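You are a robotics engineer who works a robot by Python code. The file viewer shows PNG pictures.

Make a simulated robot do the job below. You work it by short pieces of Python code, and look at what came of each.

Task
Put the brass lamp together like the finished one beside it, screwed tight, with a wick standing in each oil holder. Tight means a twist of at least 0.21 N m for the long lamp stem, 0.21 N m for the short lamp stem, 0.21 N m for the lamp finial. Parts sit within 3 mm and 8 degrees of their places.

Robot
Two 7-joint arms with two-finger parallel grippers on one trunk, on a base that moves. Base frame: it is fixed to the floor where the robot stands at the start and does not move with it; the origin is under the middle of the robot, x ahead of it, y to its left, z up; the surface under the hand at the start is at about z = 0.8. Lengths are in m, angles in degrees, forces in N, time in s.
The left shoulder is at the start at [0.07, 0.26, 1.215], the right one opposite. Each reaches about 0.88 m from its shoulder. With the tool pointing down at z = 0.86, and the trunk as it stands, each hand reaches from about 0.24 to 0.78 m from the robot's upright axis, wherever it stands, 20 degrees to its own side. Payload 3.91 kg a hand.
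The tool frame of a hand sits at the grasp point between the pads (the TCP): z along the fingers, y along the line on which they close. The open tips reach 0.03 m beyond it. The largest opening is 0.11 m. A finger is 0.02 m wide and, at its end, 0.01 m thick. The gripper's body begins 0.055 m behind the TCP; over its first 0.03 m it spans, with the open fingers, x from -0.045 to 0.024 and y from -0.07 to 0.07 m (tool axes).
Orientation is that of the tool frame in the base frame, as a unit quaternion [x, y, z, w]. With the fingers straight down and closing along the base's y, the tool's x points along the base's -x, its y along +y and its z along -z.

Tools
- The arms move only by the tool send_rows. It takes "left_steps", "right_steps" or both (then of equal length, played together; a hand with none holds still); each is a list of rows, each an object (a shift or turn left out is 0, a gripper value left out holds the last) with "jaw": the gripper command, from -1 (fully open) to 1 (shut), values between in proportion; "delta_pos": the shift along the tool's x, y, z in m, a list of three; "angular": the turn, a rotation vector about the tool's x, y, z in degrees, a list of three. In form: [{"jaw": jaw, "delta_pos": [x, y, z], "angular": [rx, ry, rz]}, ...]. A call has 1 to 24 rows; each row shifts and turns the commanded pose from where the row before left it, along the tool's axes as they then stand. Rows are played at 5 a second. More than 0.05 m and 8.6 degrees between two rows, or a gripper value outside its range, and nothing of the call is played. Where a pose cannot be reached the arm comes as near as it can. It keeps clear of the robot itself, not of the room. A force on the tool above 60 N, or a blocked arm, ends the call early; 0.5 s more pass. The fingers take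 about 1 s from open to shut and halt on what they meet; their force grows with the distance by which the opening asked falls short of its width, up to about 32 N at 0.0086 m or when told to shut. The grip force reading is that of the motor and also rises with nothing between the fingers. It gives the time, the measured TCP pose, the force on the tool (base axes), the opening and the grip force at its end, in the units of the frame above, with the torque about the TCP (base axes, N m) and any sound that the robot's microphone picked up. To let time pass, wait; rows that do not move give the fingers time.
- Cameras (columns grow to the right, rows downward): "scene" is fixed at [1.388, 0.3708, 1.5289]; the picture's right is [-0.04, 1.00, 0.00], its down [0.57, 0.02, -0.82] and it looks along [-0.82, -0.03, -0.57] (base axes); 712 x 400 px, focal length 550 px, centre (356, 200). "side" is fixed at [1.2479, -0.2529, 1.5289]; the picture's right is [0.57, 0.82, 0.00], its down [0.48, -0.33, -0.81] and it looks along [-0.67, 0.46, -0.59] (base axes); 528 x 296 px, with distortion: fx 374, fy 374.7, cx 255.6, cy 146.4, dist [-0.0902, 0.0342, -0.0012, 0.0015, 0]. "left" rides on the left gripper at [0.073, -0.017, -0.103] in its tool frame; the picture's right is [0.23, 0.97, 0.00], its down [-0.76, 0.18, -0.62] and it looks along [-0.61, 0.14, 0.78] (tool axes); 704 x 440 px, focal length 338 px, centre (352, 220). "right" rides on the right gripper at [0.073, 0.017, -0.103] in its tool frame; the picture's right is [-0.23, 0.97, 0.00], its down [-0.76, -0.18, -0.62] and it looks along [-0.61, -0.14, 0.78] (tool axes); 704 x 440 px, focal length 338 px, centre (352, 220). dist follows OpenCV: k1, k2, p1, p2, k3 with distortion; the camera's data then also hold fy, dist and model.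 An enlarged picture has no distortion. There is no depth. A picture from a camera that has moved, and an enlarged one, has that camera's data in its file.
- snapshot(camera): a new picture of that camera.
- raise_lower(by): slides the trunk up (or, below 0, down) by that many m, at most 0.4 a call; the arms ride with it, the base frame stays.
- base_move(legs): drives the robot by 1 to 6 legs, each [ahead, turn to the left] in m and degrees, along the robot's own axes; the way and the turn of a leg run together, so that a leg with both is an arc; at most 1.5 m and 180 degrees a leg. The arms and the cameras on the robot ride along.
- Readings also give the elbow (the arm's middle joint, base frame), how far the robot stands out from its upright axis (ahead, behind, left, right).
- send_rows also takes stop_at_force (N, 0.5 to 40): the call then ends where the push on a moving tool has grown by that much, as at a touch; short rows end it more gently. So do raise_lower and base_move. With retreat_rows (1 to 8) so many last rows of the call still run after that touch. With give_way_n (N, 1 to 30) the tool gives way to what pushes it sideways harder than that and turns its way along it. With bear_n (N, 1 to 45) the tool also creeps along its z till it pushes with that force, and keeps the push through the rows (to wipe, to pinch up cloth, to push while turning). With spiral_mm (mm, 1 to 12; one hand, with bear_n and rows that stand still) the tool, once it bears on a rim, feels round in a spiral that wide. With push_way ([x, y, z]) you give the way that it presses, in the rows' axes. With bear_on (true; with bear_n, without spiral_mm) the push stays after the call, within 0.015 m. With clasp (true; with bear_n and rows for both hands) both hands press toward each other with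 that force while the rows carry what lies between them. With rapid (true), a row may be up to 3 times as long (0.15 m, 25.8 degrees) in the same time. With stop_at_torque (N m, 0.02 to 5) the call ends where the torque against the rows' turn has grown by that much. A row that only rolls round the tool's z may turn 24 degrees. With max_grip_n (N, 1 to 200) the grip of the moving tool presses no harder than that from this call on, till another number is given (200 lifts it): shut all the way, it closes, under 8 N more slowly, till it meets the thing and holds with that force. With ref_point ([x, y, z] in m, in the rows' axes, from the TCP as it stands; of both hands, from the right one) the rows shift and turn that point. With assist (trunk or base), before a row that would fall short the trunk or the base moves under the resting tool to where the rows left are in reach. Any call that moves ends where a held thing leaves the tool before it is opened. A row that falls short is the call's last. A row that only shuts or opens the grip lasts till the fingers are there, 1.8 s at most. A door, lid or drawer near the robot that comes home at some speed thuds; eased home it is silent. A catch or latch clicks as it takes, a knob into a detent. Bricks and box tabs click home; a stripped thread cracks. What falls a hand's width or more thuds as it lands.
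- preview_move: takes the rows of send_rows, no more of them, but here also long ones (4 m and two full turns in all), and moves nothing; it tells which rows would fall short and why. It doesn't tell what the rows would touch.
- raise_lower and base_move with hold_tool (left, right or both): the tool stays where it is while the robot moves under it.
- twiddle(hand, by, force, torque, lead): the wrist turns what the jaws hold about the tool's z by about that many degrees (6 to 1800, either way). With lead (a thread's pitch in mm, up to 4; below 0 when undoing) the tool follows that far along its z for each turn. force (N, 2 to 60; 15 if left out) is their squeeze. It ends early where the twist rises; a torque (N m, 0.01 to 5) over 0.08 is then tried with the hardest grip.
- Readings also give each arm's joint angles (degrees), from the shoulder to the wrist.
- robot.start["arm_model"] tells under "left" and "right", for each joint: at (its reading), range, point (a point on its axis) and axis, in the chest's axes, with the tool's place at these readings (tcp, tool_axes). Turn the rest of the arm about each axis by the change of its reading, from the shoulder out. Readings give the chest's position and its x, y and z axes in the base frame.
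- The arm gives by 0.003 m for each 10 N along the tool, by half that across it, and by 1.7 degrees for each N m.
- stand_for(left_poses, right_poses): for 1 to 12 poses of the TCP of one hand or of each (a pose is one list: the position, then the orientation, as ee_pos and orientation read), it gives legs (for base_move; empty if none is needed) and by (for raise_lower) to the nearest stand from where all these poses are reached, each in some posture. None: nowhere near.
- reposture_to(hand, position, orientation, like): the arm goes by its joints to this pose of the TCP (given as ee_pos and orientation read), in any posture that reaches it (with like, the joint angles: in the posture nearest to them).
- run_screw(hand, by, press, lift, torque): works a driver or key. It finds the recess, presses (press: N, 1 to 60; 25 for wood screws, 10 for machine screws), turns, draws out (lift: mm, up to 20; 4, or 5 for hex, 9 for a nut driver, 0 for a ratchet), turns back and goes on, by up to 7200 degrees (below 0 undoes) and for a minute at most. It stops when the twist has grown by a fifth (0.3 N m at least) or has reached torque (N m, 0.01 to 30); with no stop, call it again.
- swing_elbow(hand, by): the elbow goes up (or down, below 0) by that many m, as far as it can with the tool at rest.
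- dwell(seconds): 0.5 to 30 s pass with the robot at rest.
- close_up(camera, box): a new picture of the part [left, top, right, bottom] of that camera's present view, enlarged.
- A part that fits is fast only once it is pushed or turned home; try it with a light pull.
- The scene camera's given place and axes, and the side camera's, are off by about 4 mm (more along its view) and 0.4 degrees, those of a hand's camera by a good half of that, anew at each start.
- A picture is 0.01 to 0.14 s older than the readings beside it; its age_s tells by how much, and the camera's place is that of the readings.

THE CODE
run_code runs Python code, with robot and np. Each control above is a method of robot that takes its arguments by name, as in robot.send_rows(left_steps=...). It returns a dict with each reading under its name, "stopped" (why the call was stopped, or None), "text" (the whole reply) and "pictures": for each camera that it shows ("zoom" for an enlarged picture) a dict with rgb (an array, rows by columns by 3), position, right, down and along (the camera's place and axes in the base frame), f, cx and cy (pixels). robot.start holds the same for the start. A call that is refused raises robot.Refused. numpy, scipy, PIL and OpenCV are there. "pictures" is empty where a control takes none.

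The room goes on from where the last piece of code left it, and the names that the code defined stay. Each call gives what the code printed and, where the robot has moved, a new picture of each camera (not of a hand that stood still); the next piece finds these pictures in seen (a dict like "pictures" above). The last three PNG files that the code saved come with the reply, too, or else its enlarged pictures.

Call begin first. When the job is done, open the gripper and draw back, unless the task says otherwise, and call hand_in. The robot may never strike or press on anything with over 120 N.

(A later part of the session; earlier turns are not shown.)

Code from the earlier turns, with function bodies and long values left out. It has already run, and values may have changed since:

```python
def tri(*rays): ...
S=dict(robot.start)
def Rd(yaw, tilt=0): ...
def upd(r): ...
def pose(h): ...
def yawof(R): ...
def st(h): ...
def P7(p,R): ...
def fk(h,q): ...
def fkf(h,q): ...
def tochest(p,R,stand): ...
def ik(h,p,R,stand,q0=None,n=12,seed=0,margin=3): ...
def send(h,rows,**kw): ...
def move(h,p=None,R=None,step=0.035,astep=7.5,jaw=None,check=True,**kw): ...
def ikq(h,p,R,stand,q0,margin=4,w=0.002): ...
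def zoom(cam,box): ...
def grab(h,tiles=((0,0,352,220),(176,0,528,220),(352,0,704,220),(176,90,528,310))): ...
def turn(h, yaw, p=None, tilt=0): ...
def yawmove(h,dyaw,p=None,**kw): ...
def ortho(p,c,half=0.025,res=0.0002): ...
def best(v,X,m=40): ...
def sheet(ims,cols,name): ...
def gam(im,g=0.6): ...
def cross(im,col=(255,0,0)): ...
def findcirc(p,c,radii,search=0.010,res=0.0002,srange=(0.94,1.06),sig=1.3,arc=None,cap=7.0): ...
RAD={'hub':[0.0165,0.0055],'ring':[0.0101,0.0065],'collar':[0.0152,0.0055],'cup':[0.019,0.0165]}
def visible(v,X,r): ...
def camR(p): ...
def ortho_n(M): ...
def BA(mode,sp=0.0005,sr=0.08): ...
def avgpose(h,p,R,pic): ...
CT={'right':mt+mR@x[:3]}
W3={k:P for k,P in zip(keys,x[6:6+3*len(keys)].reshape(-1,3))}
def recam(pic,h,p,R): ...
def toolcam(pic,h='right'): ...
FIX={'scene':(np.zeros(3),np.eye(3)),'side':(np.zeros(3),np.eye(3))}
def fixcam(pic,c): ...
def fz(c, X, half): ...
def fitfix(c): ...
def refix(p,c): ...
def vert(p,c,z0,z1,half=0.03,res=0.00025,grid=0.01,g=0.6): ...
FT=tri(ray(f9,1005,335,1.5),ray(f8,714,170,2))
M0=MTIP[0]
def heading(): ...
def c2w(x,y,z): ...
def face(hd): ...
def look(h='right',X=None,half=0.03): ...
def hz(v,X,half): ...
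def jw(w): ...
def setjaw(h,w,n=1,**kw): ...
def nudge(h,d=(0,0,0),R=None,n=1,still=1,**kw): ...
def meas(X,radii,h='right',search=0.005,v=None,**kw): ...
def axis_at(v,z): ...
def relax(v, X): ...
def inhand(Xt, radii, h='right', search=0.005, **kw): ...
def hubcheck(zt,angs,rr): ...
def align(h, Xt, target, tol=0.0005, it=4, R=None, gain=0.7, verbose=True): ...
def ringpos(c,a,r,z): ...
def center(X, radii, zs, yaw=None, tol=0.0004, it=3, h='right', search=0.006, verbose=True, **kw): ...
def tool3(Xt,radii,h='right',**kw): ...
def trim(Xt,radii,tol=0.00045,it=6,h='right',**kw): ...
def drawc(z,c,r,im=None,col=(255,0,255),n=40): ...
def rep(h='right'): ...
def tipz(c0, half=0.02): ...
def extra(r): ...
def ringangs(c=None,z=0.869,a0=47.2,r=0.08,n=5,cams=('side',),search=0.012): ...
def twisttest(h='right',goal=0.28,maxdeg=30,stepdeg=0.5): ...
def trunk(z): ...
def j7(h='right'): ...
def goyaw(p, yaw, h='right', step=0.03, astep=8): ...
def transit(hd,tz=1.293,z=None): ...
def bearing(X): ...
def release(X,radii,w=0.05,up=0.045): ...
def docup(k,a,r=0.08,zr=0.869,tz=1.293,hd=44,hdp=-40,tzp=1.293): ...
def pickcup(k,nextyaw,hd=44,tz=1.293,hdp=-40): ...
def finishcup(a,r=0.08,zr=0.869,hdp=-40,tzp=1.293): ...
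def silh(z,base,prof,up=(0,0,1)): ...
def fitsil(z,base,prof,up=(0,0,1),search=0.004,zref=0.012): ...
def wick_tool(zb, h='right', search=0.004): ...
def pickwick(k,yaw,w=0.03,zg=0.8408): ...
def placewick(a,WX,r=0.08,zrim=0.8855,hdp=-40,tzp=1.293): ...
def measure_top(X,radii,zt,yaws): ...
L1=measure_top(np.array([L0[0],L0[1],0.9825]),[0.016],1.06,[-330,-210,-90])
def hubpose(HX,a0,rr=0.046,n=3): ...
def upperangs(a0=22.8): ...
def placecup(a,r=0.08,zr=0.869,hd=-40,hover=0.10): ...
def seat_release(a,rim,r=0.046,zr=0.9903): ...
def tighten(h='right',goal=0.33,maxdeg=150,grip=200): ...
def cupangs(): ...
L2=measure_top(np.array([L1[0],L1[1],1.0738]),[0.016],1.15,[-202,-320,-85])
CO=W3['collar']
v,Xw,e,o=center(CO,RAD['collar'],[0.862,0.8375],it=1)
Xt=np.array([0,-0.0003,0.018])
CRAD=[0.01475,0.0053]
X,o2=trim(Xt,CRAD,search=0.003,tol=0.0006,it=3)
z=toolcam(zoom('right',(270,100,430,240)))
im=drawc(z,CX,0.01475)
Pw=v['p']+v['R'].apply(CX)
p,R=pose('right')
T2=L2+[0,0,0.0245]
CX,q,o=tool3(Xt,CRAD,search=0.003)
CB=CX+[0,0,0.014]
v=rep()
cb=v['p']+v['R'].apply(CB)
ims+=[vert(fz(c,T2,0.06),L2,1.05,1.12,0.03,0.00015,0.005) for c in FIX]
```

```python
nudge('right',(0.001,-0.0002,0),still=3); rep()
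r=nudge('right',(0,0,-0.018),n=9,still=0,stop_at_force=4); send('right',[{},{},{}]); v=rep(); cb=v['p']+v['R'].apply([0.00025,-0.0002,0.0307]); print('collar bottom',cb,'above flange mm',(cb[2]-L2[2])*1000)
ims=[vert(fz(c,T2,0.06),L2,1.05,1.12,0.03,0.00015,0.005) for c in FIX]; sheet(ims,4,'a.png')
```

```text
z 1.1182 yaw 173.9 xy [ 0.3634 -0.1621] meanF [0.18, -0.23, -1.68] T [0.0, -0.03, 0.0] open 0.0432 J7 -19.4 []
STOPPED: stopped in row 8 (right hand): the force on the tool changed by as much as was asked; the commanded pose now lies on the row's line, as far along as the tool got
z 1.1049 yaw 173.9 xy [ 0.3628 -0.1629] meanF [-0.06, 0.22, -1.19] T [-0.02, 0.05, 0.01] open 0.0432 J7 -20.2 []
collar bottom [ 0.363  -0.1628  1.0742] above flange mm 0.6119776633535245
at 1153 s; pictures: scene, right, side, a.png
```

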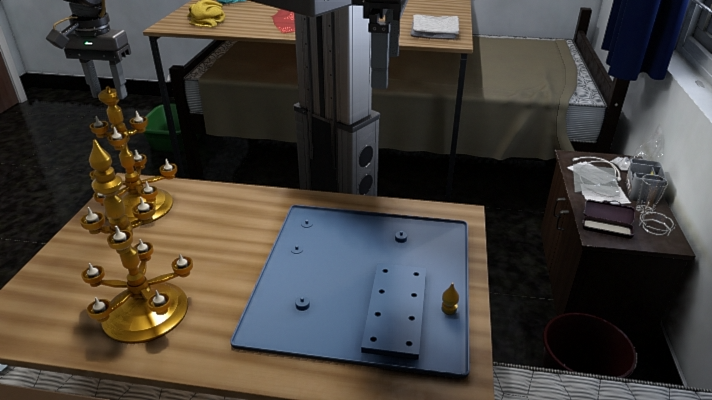

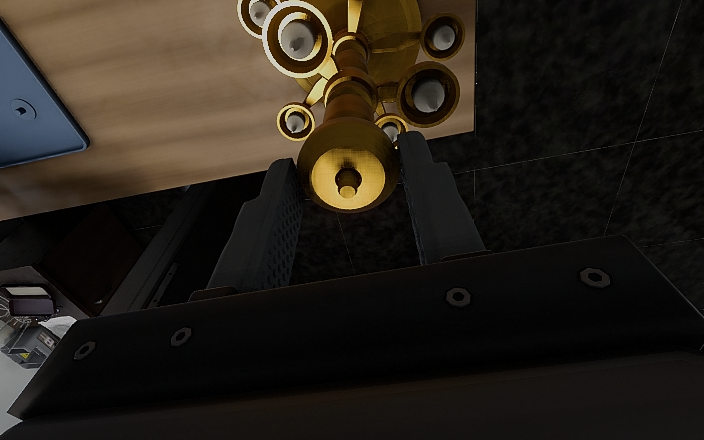

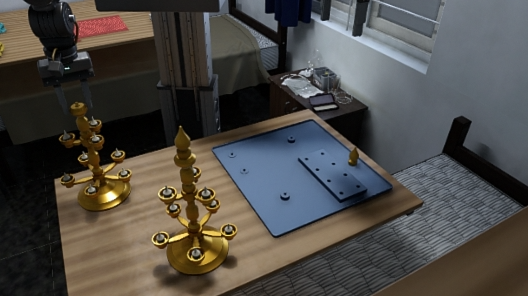

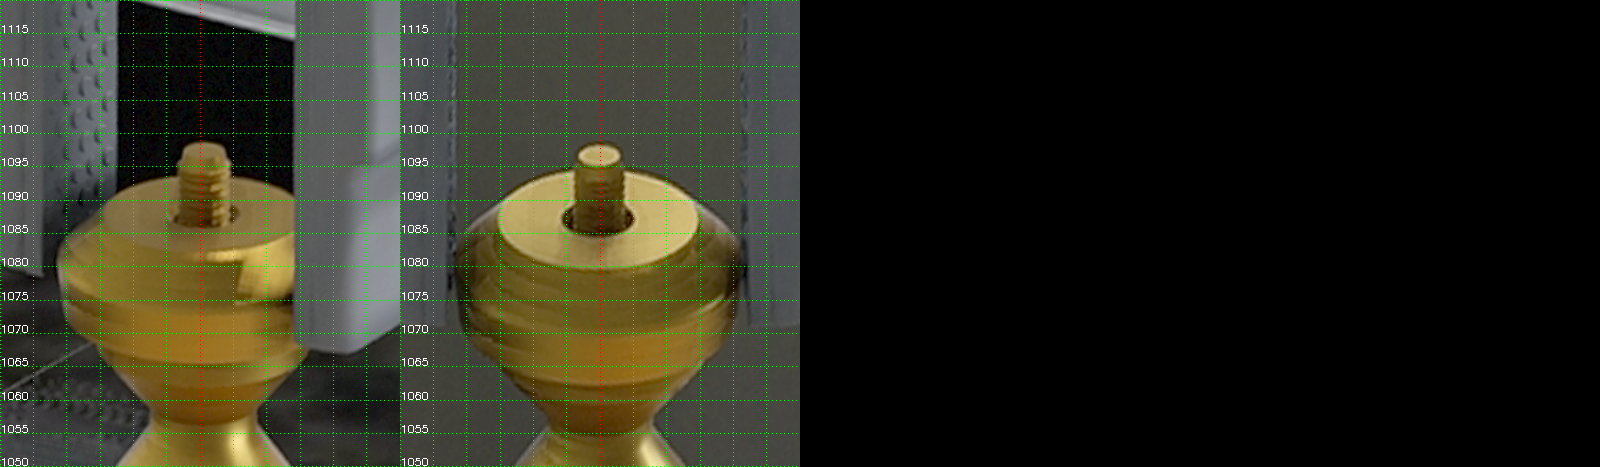

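```python
setjaw('right',0.056); nudge('right',(0,0,0.025),n=3,still=0); nudge('right',(0,0,0.04),n=3)
rays=[]
for y in (-186,-80):
    goyaw((L2[0],L2[1],1.17),y); v,Y,s,q,o=meas(np.r_[L2[:2],1.0975],[0.003]); c=v['full']['position']; d=Y-c; rays.append((c,d/np.linalg.norm(d))); print(Y,s,q)
T2=tri(*rays)[0]; print(T2)
transit(48,tz=1.41,z=1.18); setjaw('right',0.045); goyaw(c2w(0.5,-0.15,1.15),-97); trunk(1.27)
FB=np.r_[FT[0][:2],0.8057]; goyaw((FB[0],FB[1],0.97),-97); move('right',(FB[0],FB[1],0.915),Rd(-97)); st('right')
FPROF=np.array([(0,13),(1,13.75),(11.5,13.75),(16,7),(19,8.5),(26,14.3),(30,14.75),(34,14.3),(45,8.5),(55,3.8),(64.8,1.5)])/1000
v=look(); Y,q,o=fitsil(hz(v,FB+[0,0,0.03],0.04),FB,FPROF,zref=0.03); print(Y,(Y-FB)*1000,q); ims=[o]
z=fz('side',FB+[0,0,0.03],0.045); Y2,q,o=fitsil(z,FB,FPROF,zref=0.03); print(Y2,q); ims.append(o); sheet(ims,2,'a.png')
```

```text
[ 0.364  -0.1622  1.0975] 0.9657124840353442 1.5230173986736735
[ 0.3637 -0.1616  1.0975] 0.9605173231010445 0.6963933460280282
[ 0.3636 -0.162   1.0965]
right t 1174.6 p [0.673  0.5172 0.914 ] yaw -96.8 z [ 0.003 -0.    -1.   ] F [-0.1, 0.5, 0.0] T [-0.01, 0.04, -0.01] open 0.0453 g 0.1 J [94.4, 16.1, -121.6, 76.0, -61.3, 11.0, -63.6] stop None
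[0.6725 0.5168 0.8057] [-0.1185 -1.365   0.    ] 1.012272798671724
[0.6724 0.5188 0.8057] 1.3924559539946335
at 1175 s; pictures: scene, right, left, side, a.png
```

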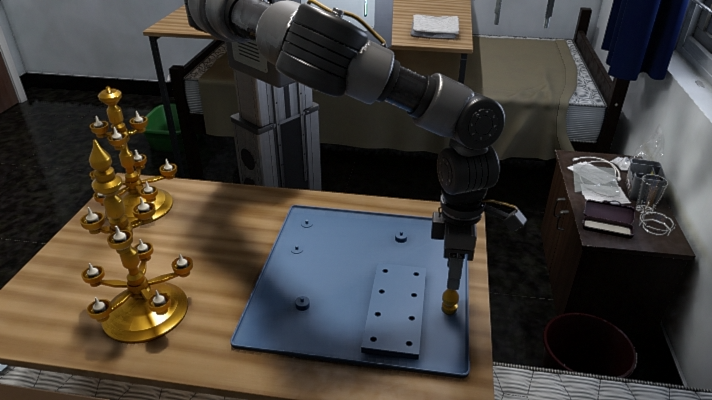

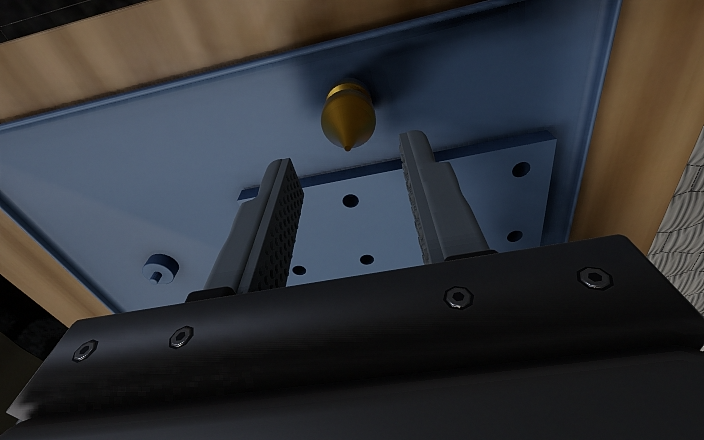

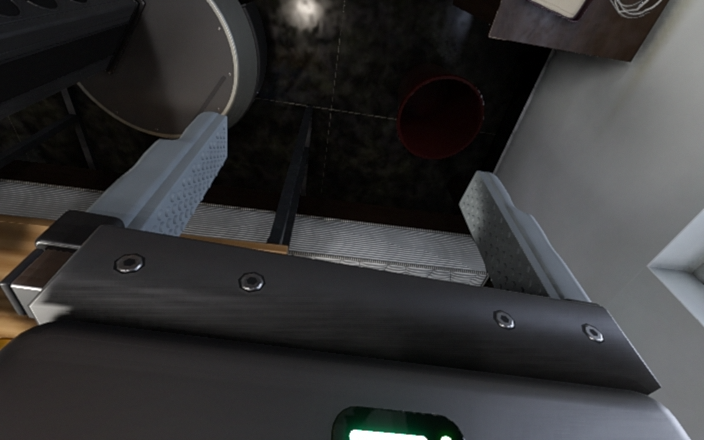

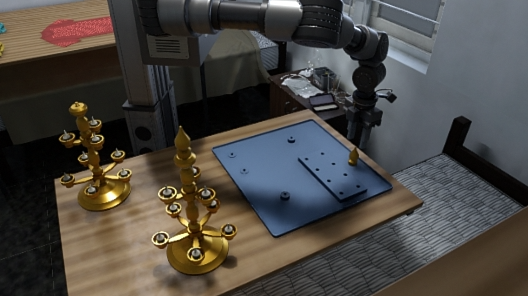

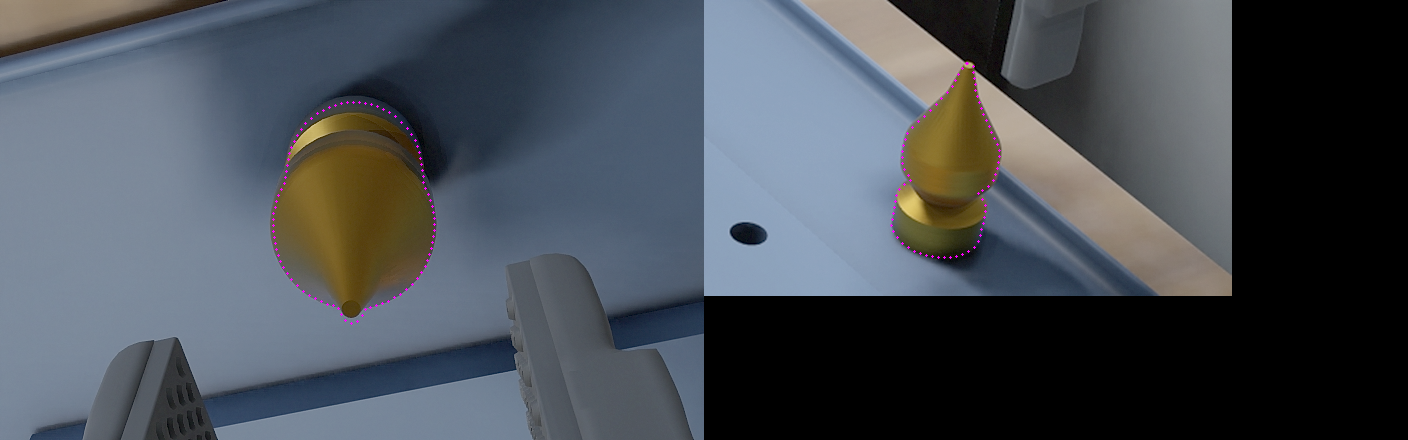

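```python
FTIP=np.array([FB[0],FB[1],0.8703])
def tipmeas(X,v=None):
    v=v or look(); z=hz(v,X,0.01); Xw,s,q,o=findcirc(z,X,[0.0016],search=0.003,res=0.00008,srange=(0.86,1.1)); return v,Xw,s,q,o
ims=[]
for zz in (0.885,0.865,0.8465,0.8465,0.8465,0.8465):
    v,Xw,s,q,o=tipmeas(FTIP); e=relax(v,Xw)-v['R'].apply([0,-0.0003,0]); e[2]=0; ims.append(o); dz=zz-v['p'][2]
    print(v['p'],Xw,round(s,2),round(q,2),(e*1000).round(2)); assert np.linalg.norm(Xw-FTIP)<0.003 and q>0.5
    if abs(dz)<0.001 and np.linalg.norm(e)<0.0005: break
    a=v['R'].apply([0,0,1]); nudge('right',e*0.7+a*dz/a[2],n=3 if abs(dz)>0.005 else 1,stop_at_force=3)
v=look(); ZB=v['p'][2]-0.8057
zb=toolcam(zoom('right',(260,100,440,280)))
setjaw('right',0.036); send('right',[{'jaw':1}],max_grip_n=25); send('right',[{},{}]); st('right')
nudge('right',(0,0,0.025),n=5,still=3); st('right')
za=toolcam(zoom('right',(260,100,440,280))); out=[]
for z in (zb,za):
    im=drawc(z,(0,-0.0003,ZB),0.01375); drawc(z,(0,-0.0003,ZB-0.0646),0.0016,im,n=12); drawc(z,(0,-0.0003,ZB-0.031),0.015,im,col=(0,255,0)); out.append(im)
sheet(out,2,'a.png'); sheet(ims,6,'b.png'); print(ZB)
```

```text
[0.6731 0.5168 0.9147] [0.6726 0.5175 0.8703] 0.93 1.36 [-0.33  0.7   0.  ]
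[0.6722 0.5169 0.8848] [0.6724 0.5174 0.8703] 0.94 1.34 [0.54 0.46 0.  ]
[0.6734 0.5183 0.866 ] [0.6731 0.5179 0.8703] 0.93 1.02 [-0.02 -0.43  0.  ]
[0.6745 0.5184 0.847 ] [0.6732 0.5178 0.8703] 0.94 1.45 [-0.98 -0.61  0.  ]
[0.6726 0.5174 0.8461] [0.6722 0.5175 0.8703] 0.94 1.46 [-0.12  0.03  0.  ]
right t 1181.7 p [0.6728 0.5168 0.8439] yaw -96.8 z [ 0.001  0.001 -1.   ] F [-0.3, -0.7, -0.5] T [-0.01, 0.01, -0.02] open 0.0288 g 24.3 J [86.8, 13.8, -123.6, 68.8, -56.5, 8.7, -66.6] stop None
right t 1183.4 p [0.673  0.5177 0.8712] yaw -96.8 z [ 0.001  0.001 -1.   ] F [0.3, 0.4, -2.0] T [-0.03, 0.01, -0.03] open 0.0288 g 24.0 J [89.5, 14.7, -122.5, 71.5, -58.5, 9.2, -65.6] stop None
0.04036496239847509
at 1183 s; pictures: scene, right, side, a.png, b.png
```

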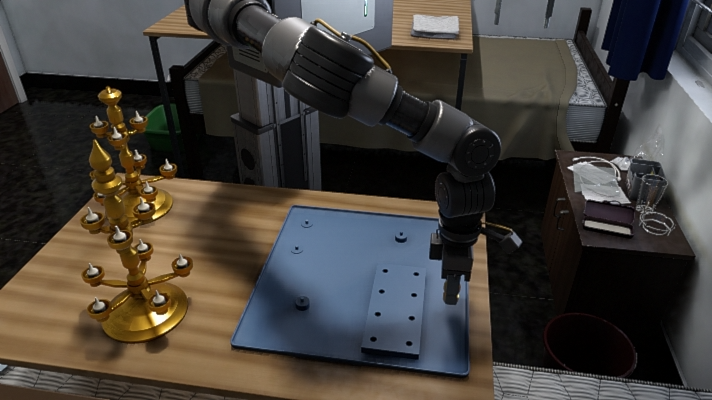

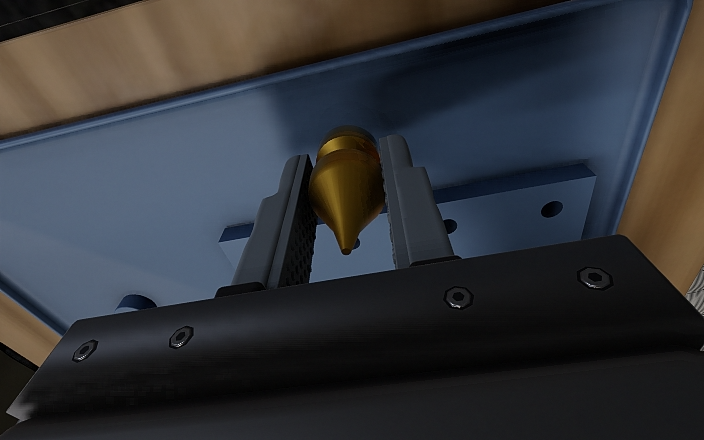

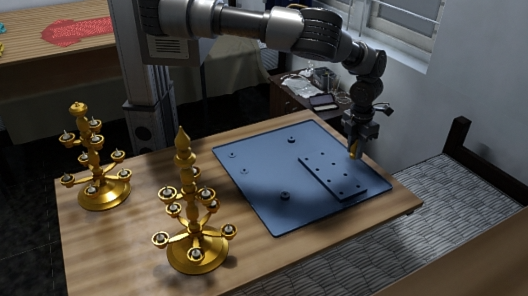

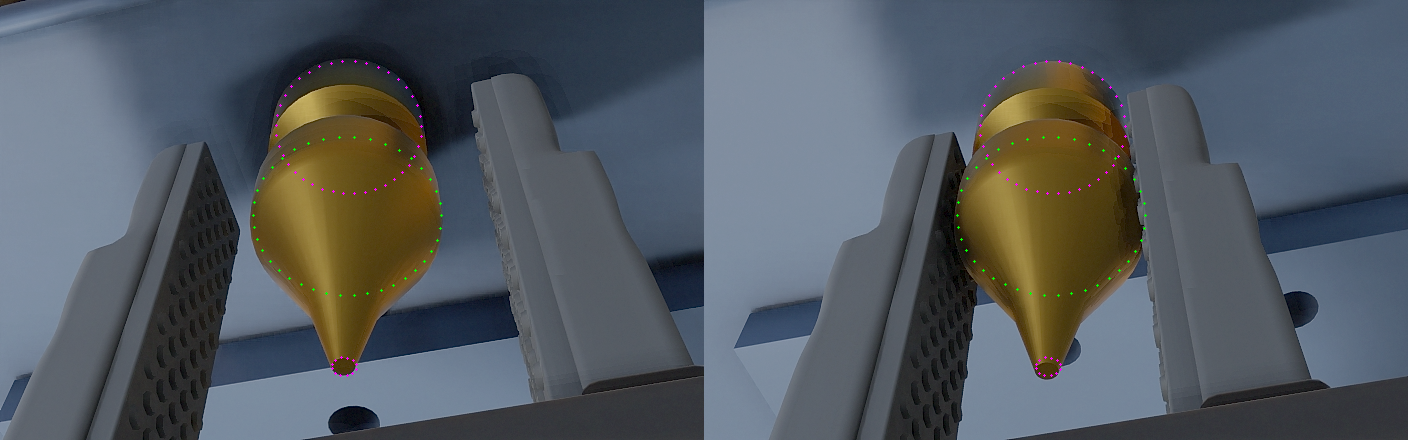

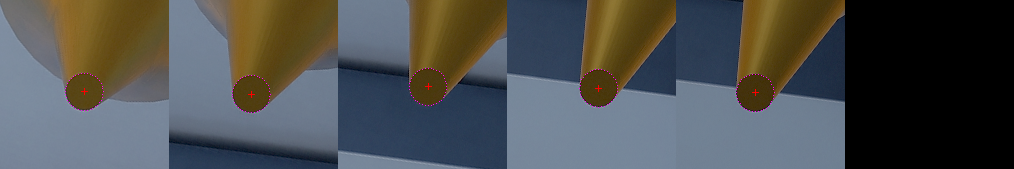

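```python
p,R=pose('right'); move('right',(p[0],p[1],1.04),R); trunk(1.41); transit(-38,tz=1.41,z=1.19)
T2=np.array([0.3637,-0.162,1.0973]); goyaw((T2[0],T2[1],1.19),-62); st('right')
FF=np.array([-0.0001,-0.0003,0.0399])
v,e=align('right',FF,T2+[0,0,0.02],tol=0.002,it=1); v,e=align('right',FF,T2+[0,0,0.005],tol=0.0006,it=4,gain=0.5)
ims=[vert(fz(c,T2+[0,0,0.02],0.06),T2,1.07,1.17,0.025,0.00015,0.005) for c in FIX]
z=hz(v,T2,0.04); im=drawc(z,T2+[0,0,-0.01],0.01475); drawc(z,v['p']+v['R'].apply(FF),0.01375,im,col=(0,255,0))
sheet(ims,2,'a.png'); sheet([im],1,'b.png')
```

```text
right t 1198.2 p [ 0.363  -0.16    1.1893] yaw -62.0 z [ 0.001  0.006 -1.   ] F [0.0, -0.1, -1.7] T [-0.02, 0.01, -0.01] open 0.0288 g 24.8 J [114.0, 19.2, -113.2, 128.0, -64.3, 9.1, -140.4] stop None
  align err mm [  0.69  -1.87 -31.83] tilt [0.07 0.28]
  align err mm [-0.73  0.44 -0.99] tilt [0.08 0.39]
  align err mm [ -0.73   0.44 -15.99] tilt [0.08 0.39]
  align err mm [ 0.51 -0.19  1.21] tilt [0.1 0.4]
  align err mm [0.66 1.07 0.28] tilt [0.07 0.37]
  align err mm [ 1.29 -1.17  0.52] tilt [0.09 0.27]
  align err mm [ 0.99 -1.14  0.33] tilt [0.08 0.28]
at 1202 s; pictures: scene, right, left, side, a.png, b.png
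```

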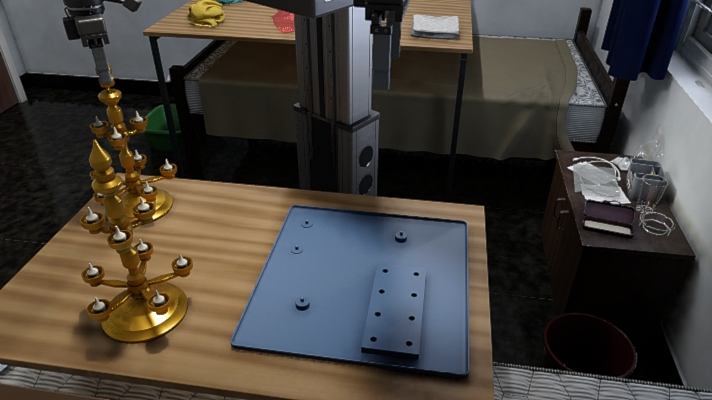

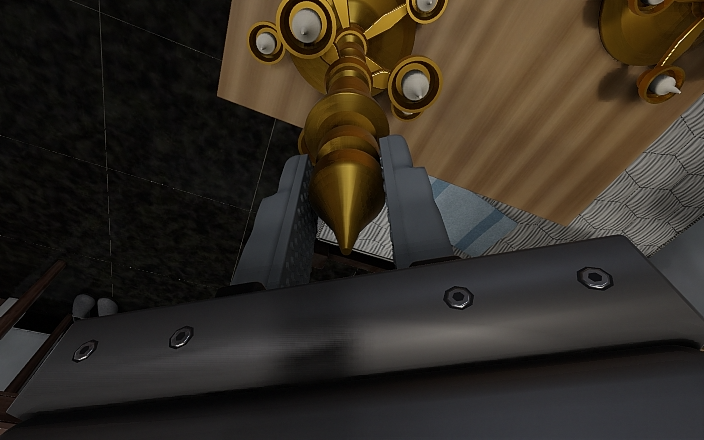

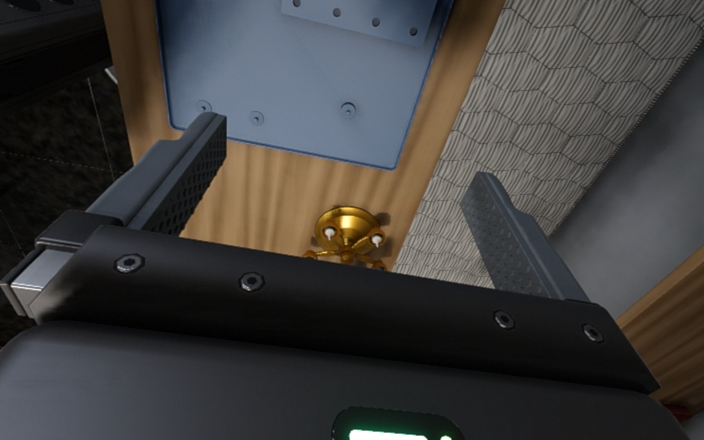

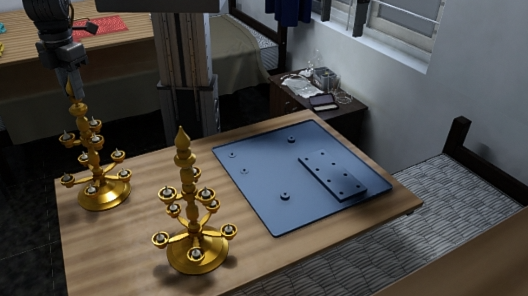

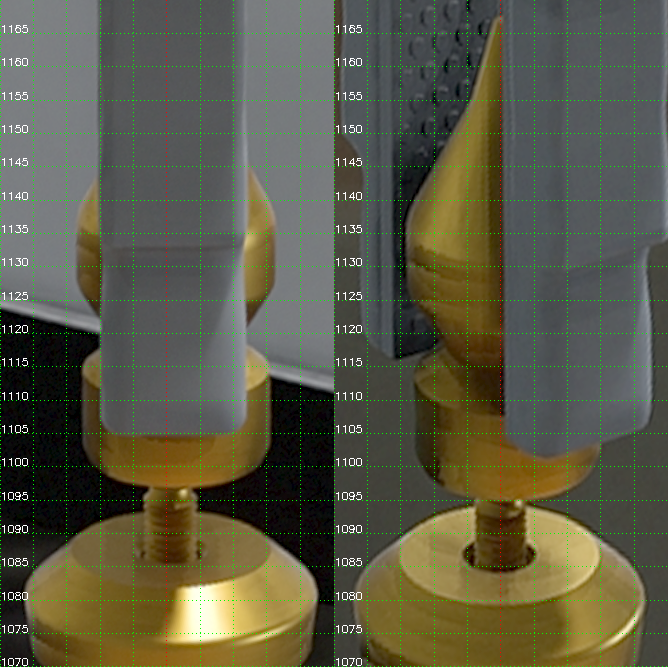

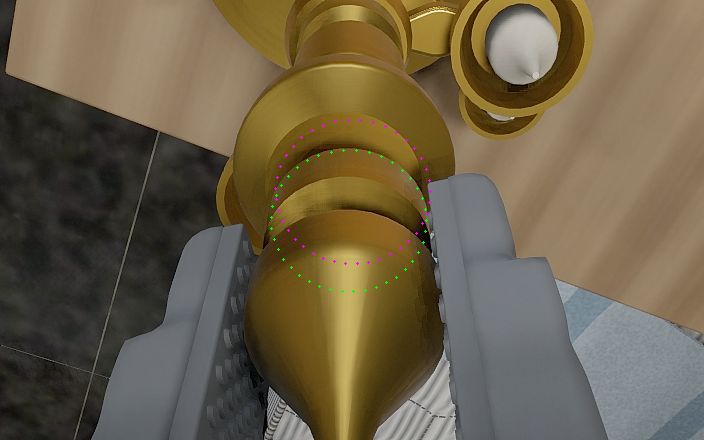

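```python
nudge('right',(0.0002,-0.0008,-0.001)); v=look(); print(v['p']+v['R'].apply(FF)-T2)
ims=tipz(T2)
r=nudge('right',(0,0,-0.015),n=12,still=0,stop_at_force=4); send('right',[{},{},{}]); v=rep(); ft=v['p']+v['R'].apply(FF); print('foot',ft,'on stud by mm',(T2[2]-ft[2])*1000)
ims+=tipz(T2); sheet(ims,4,'a.png')
assert T2[2]-ft[2]>0.0035
send('right',[{'delta_pos':[0,0,0.0007]},{},{},{}]); rep()
for k in range(3):
    r=send('right',[{'angular':[0,0,8],'delta_pos':[0,0,0.00125*8/360]}]*12+[{},{},{}],stop_at_torque=0.15); rep()
    if r['stopped']: break
sheet(ims[2:]+tipz(T2),4,'b.png')
```

```text
[ 0.0004 -0.001   0.0039]
STOPPED: stopped in row 9 (right hand): the force on the tool changed by as much as was asked; the commanded pose now lies on the row's line, as far along as the tool got
z 1.1315 yaw -62.0 xy [ 0.3643 -0.1623] meanF [-0.79, 2.39, -3.06] T [0.06, 0.04, 0.0] open 0.0288 J7 -143.0 []
foot [ 0.3641 -0.1624  1.0916] on stud by mm 5.7354144079855285
z 1.1315 yaw -62.0 xy [ 0.3643 -0.1623] meanF [-0.64, 2.24, -0.48] T [0.03, 0.04, -0.01] open 0.0288 J7 -143.0 []
z 1.1322 yaw -158.1 xy [ 0.3627 -0.1629] meanF [-2.86, 1.93, -0.51] T [0.02, -0.03, -0.01] open 0.0288 J7 -46.7 []
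z 1.1324 yaw 106.0 xy [ 0.3639 -0.1619] meanF [-1.6, 4.71, -3.53] T [0.02, 0.0, 0.0] open 0.0288 J7 49.1 []
z 1.1317 yaw 10.0 xy [ 0.3644 -0.1623] meanF [0.48, 2.62, -3.4] T [0.01, 0.0, 0.04] open 0.0288 J7 144.8 []
at 1216 s; pictures: scene, right, side, a.png, b.png
```

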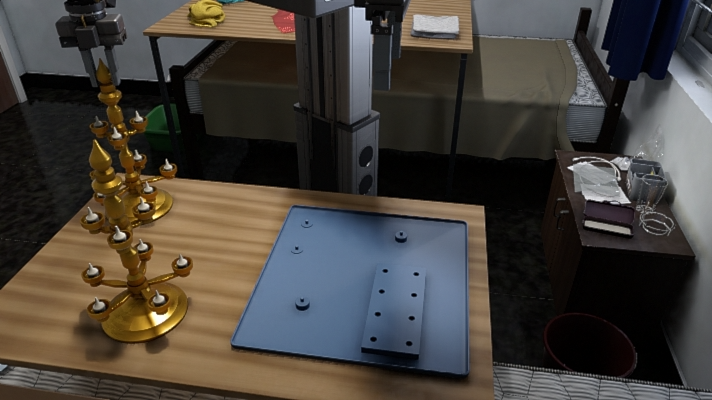

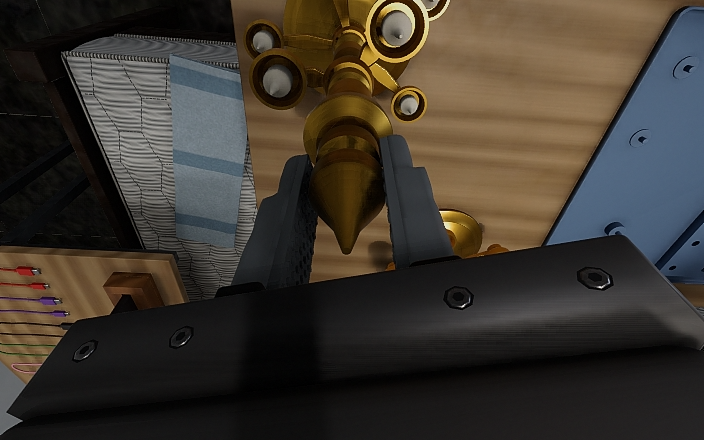

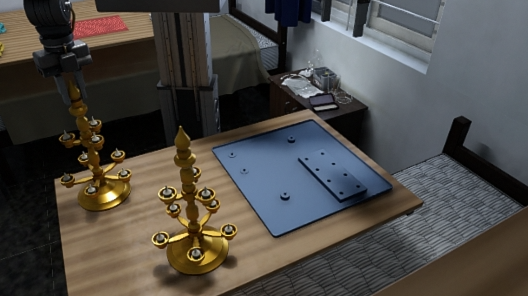

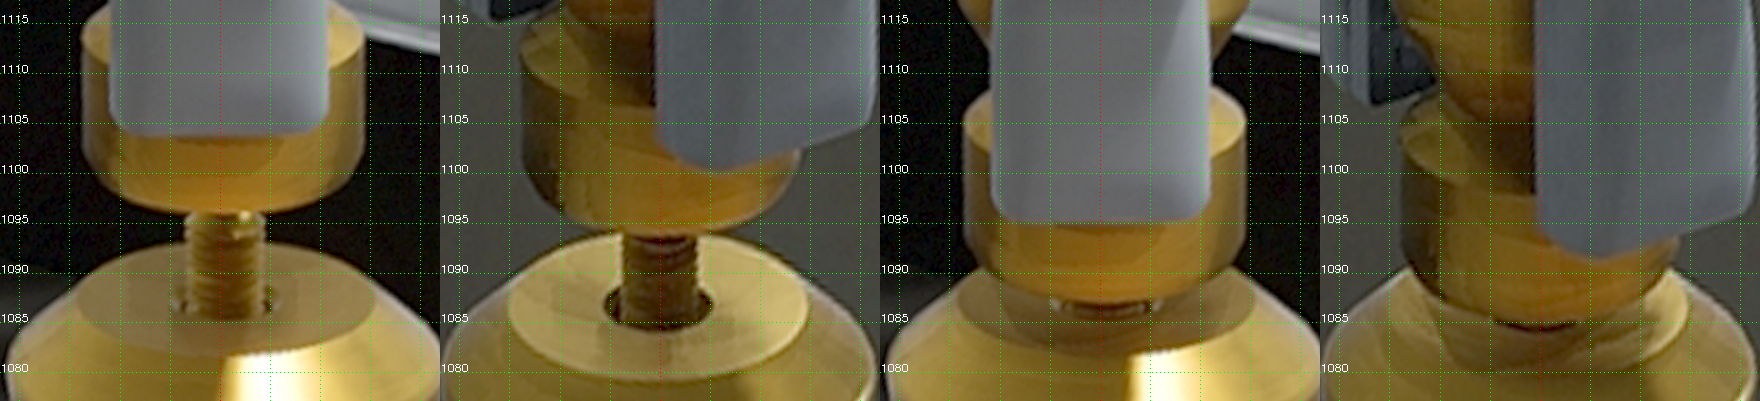

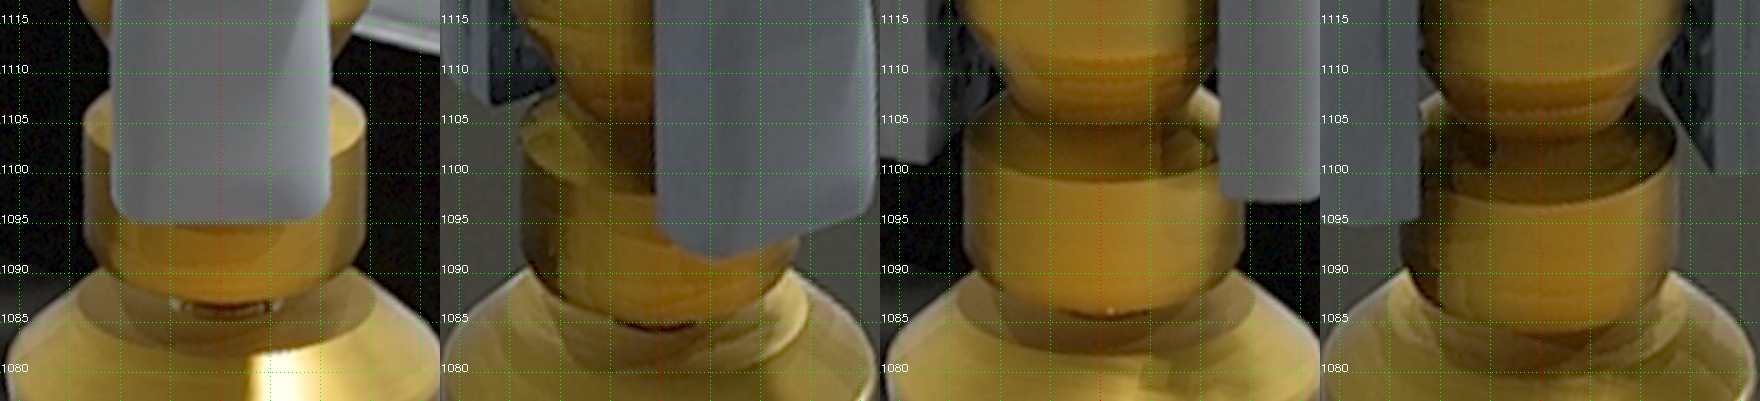

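```python
def fincenter(n=4):
    for i in range(n):
        v=look(); tips=[]
        zs=fz('side',np.r_[T2[:2],1.15],0.06)
        Xw,s,q,o=inhand(np.array([0,-0.0003,v['p'][2]-FTZ]),[0.0015],search=0.003,srange=(0.9,1.1)); e=Xw[:2]-[0,-0.0003]
        print('  tip err',(e*1000).round(2),round(q,2))
        if np.linalg.norm(e)<0.0005 or i==n-1: break
        send('right',[{'delta_pos':[float(e[0]*0.55),float(e[1]*0.55),0]},{}])
    return o
setjaw('right',0.042); send('right',[{'angular':[0,0,-20]}]*12+[{}]); st('right')
v=look(); move('right',(T2[0],T2[1]+0.0002,v['p'][2]),Rd(yawof(v['R'])),check=False)
FTZ=1.1553; o=fincenter()
r=upd(robot.twiddle(hand='right',by=1000,force=10,lead=1.25)); extra(r); st('right')
sheet(tipz(T2)+[o],4,'a.png'); print(cupangs())
```

```text
right t 1219.2 p [ 0.3626 -0.1633  1.132 ] yaw -109.8 z [-0.002 -0.004 -1.   ] F [0.3, 0.6, 0.3] T [-0.01, 0.0, 0.01] open 0.0416 g 0.0 J [106.0, 18.0, -115.9, 125.5, -64.6, 0.9, -94.8] stop None
  tip err [-2.25 -1.83] 0.8
  tip err [-1.96 -1.31] 0.8
  tip err [-0.42 -0.75] 0.79
  tip err [0.23 0.16] 0.74
['fingers rolled: 1000.0', 'strokes: 7']
right t 1281.7 p [ 0.3639 -0.1631  1.129 ] yaw 149.8 z [ 0.004  0.015 -1.   ] F [0.2, 0.5, -0.3] T [-0.01, 0.04, 0.0] open 0.0452 g 0.1 J [92.5, 22.4, -95.9, 124.9, -83.7, -0.9, 3.9] stop None
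[(45.9, 79.5, 1.7), (334.0, 80.5, 1.3), (262.1, 80.5, 1.6), (18.1, 45.8, 1.2), (259.6, 45.8, 1.7)]
at 1282 s; pictures: scene, right, side, a.png
```

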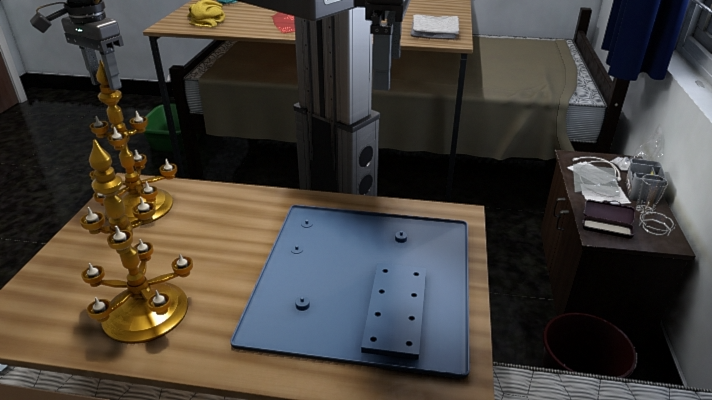

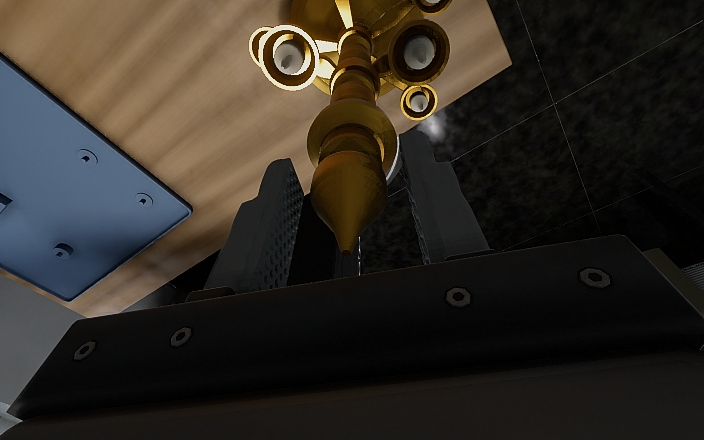

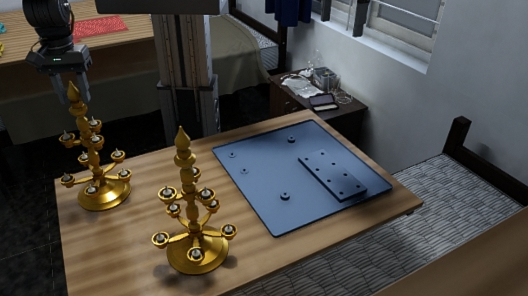

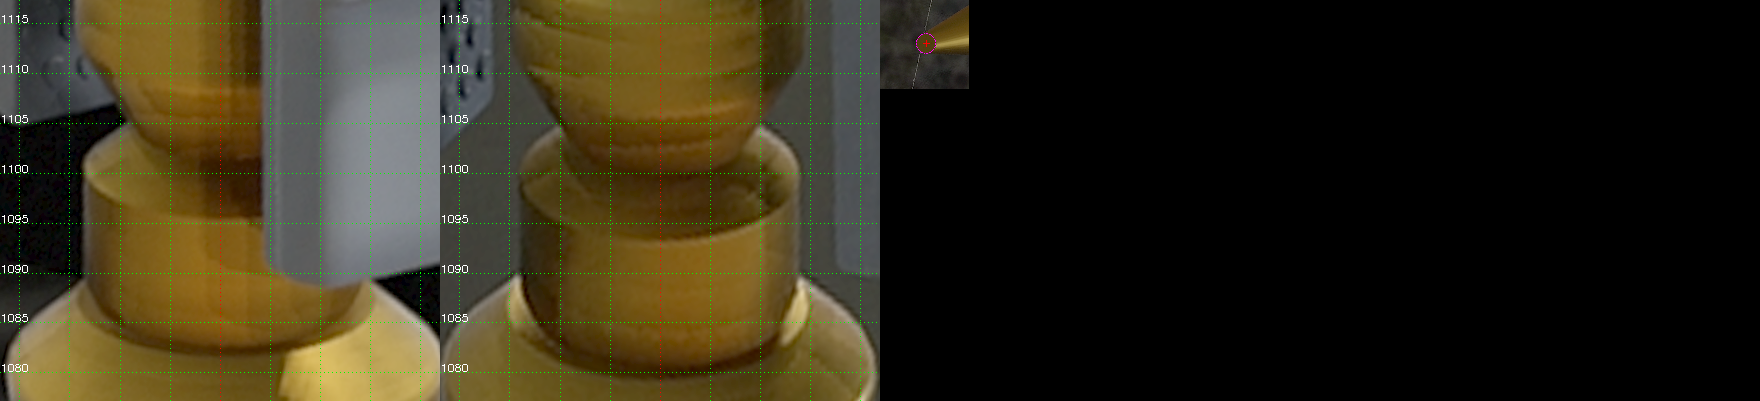

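```python
upd(robot.swing_elbow(hand='right',by=0.05)); send('right',[{'angular':[0,0,-20]}]*7+[{}])
v=look(); move('right',(T2[0],T2[1],1.1285),Rd(yawof(v['R'])),check=False); st('right')
FTZ=1.1518; o=fincenter(5)
send('right',[{'jaw':1}],max_grip_n=200); send('right',[{}]); st('right'); y0=yawof(pose('right')[1]); tot=0; log=[]; tz=0
while tot<260:
    stp=6.0 if tz<0.1 else 3.0
    r=send('right',[{'angular':[0,0,stp/2],'delta_pos':[0,0,0.00125*stp/720]}]*2); tot+=stp; tz=S['right_torque'][2]; F=S['right_contact_force']
    log.append((tot,tz,round(float(np.hypot(*F[:2])),1),F[2]))
    if r['stopped'] or tz>=0.38 or np.hypot(*F[:2])>8: break
print(log); extra(r); print('yaw moved',(y0-yawof(pose('right')[1]))%360)
setjaw('right',0.045); st('right'); print(cupangs()); sheet(tipz(T2),4,'a.png')
```

```text
right t 1285.2 p [ 0.3638 -0.1608  1.1279] yaw -69.8 z [ 0.004 -0.008 -1.   ] F [0.1, 0.5, -0.1] T [-0.01, 0.0, -0.02] open 0.0452 g 0.1 J [103.5, 18.9, -112.2, 125.7, -68.4, -0.1, -134.4] stop None
  tip err [-2.58 -0.78] 0.73
  tip err [-1.17 -0.63] 0.86
  tip err [-0.29  0.49] 0.91
  tip err [-0.47  0.37] 0.89
  tip err [ 0.67 -0.62] 0.96
right t 1288.5 p [ 0.3646 -0.1639  1.1273] yaw -69.9 z [ 0.008 -0.006 -1.   ] F [0.7, 0.2, 0.2] T [-0.02, 0.01, -0.01] open 0.0287 g 31.8 J [103.4, 19.2, -112.3, 125.4, -68.5, -0.1, -135.0] stop None
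[(6.0, 0.0, 1.2, 0.1), (12.0, 0.03, 1.8, -0.5), (18.0, 0.03, 0.5, -0.8), (24.0, 0.03, 2.2, 0.2), (30.0, 0.02, 3.9, 0.5), (36.0, 0.01, 4.2, 0.3), (42.0, 0.07, 3.1, -0.1), (48.0, 0.06, 2.9, -0.3), (54.0, 0.05, 5.4, 0.1), (60.0, 0.07, 3.1, -0.4), (66.0, 0.05, 4.5, 0.2), (72.0, 0.03, 5.3, -0.4), (78.0, 0.04, 5.6, 0.2), (84.0, 0.02, 5.3, -0.2), (90.0, 0.04, 7.1, 1.0), (96.0, 0.05, 7.2, 0.3), (102.0, 0.09, 7.8, -0.4), (108.0, 0.06, 7.1, -0.5), (114.0, 0.05, 7.4, -0.9), (120.0, 0.03, 8.0, 0.4)]
[]
yaw moved 119.98039150359222
right t 1305.5 p [ 0.3611 -0.1604  1.1279] yaw 169.9 z [-0.002 -0.002 -1.   ] F [0.0, -0.2, 0.1] T [-0.02, 0.02, 0.08] open 0.0449 g 0.1 J [103.7, 18.7, -113.4, 125.6, -67.4, 0.0, -14.5] stop None
[(45.7, 79.7, 1.7), (334.0, 80.7, 1.4), (262.3, 80.5, 1.6), (18.0, 45.9, 1.3), (259.7, 45.8, 1.7)]
at 1306 s; pictures: scene, right, side, a.png
```

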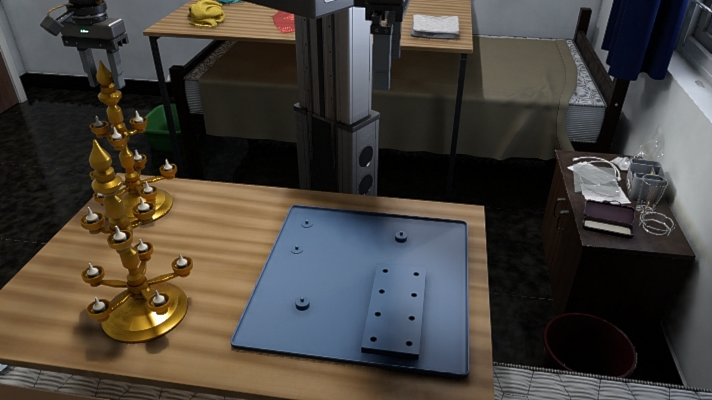

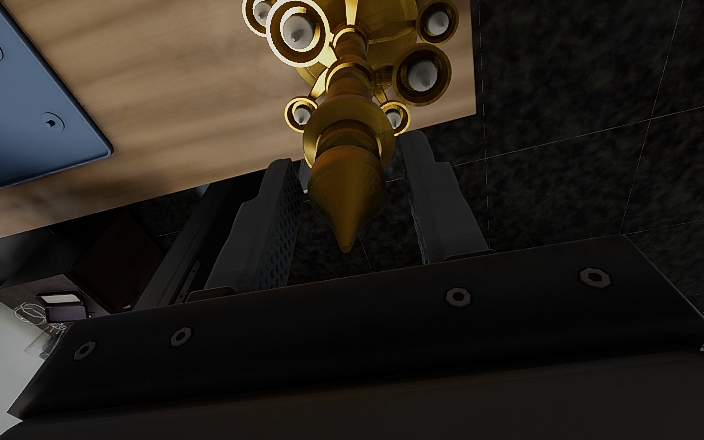

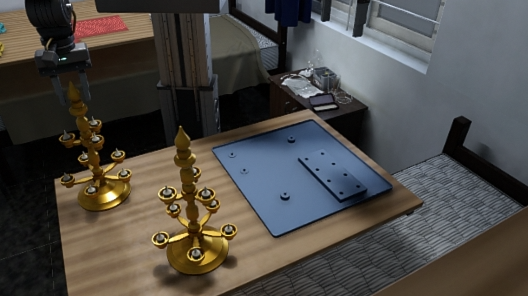

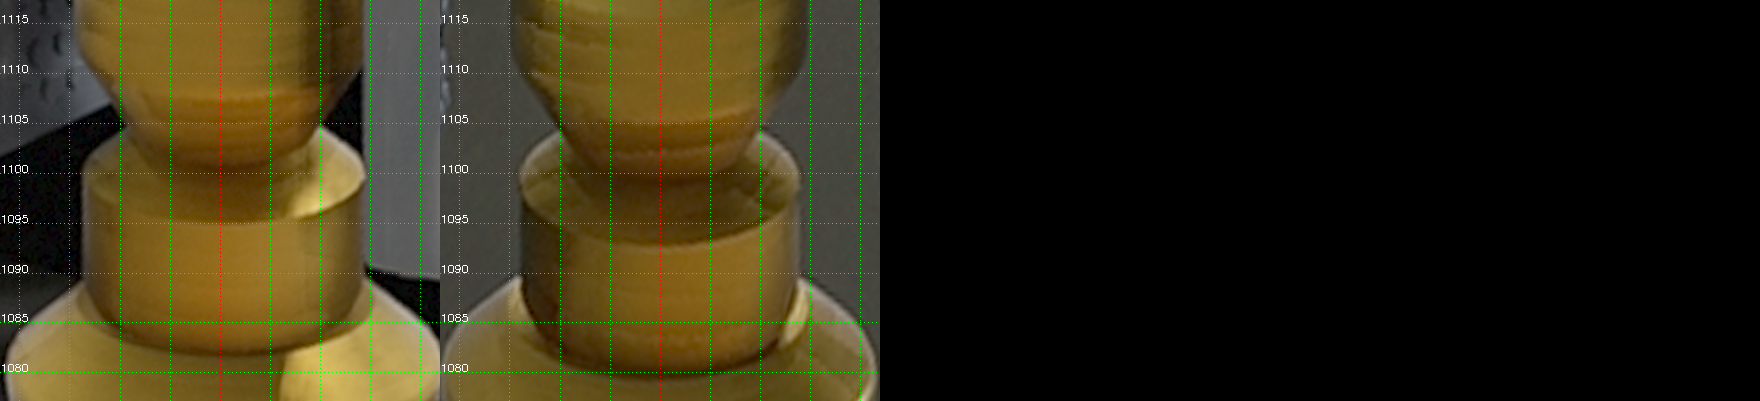

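```python
v=look(); print(v['p'],v['R'].apply([0,0,1]))
def finpose():
    v=look(); zb=v['p'][2]-1.0872
    A,s,q,o=inhand(np.array([0,-0.0003,zb-0.0646]),[0.0015],search=0.003,srange=(0.9,1.1))
    B,s2,q2,o2=inhand(np.array([0,-0.0003,zb]),[0.01375],search=0.0025,srange=(0.999,1.001),arc=(-75,45))
    # the two rays and the known height between them give the place without the z reading
    c=CT['right']; a=(A-c)/(A-c)[2]; b=(B-c)/(B-c)[2]; up=v['R'].inv().apply([0,0,1.])*0.0646
    t=np.linalg.lstsq(np.c_[a,-b],up,rcond=None)[0]; P=c+b*t[1]
    print('  tip',(A*1000).round(2),'foot',(B*1000).round(2),'joint',(P*1000).round(2),round(q,2),round(q2,2)); return A,B,P,[o,o2]
A,B,P,ims=finpose(); sheet(ims,2,'a.png')
```

```text
[ 0.3614 -0.1613  1.128 ] [-0.0028 -0.0014 -1.    ]
  tip [ -0.01  -0.61 -23.75] foot [ 2.57 -0.28 40.85] joint [ 5.21  0.43 35.34] 1.04 1.13
at 1306 s; pictures: a.png
```

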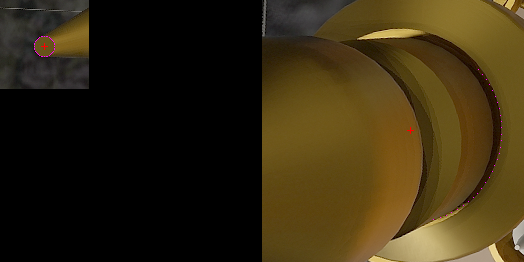

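```python
nudge('right',(0.0021,-0.0005,0)); v=look(); print(v['p'])
A,B,P,ims=finpose()
Tq=np.r_[T2[:2],1.153]
ims=[vert(fz(c,Tq,0.06),Tq,1.135,1.165,0.015,0.00006,0.005) for c in FIX]+[vert(fz(c,M0,0.06),M0,1.135,1.165,0.015,0.00006,0.005) for c in ['side']]; sheet(ims,3,'a.png')
```

```text
[ 0.3658 -0.1648  1.1278]
  tip [ -1.36  -1.86 -24.05] foot [-1.9  -2.23 40.55] joint [-2.84 -2.49 42.4 ] 0.43 1.21
at 1306 s; pictures: scene, right, side, a.png
```

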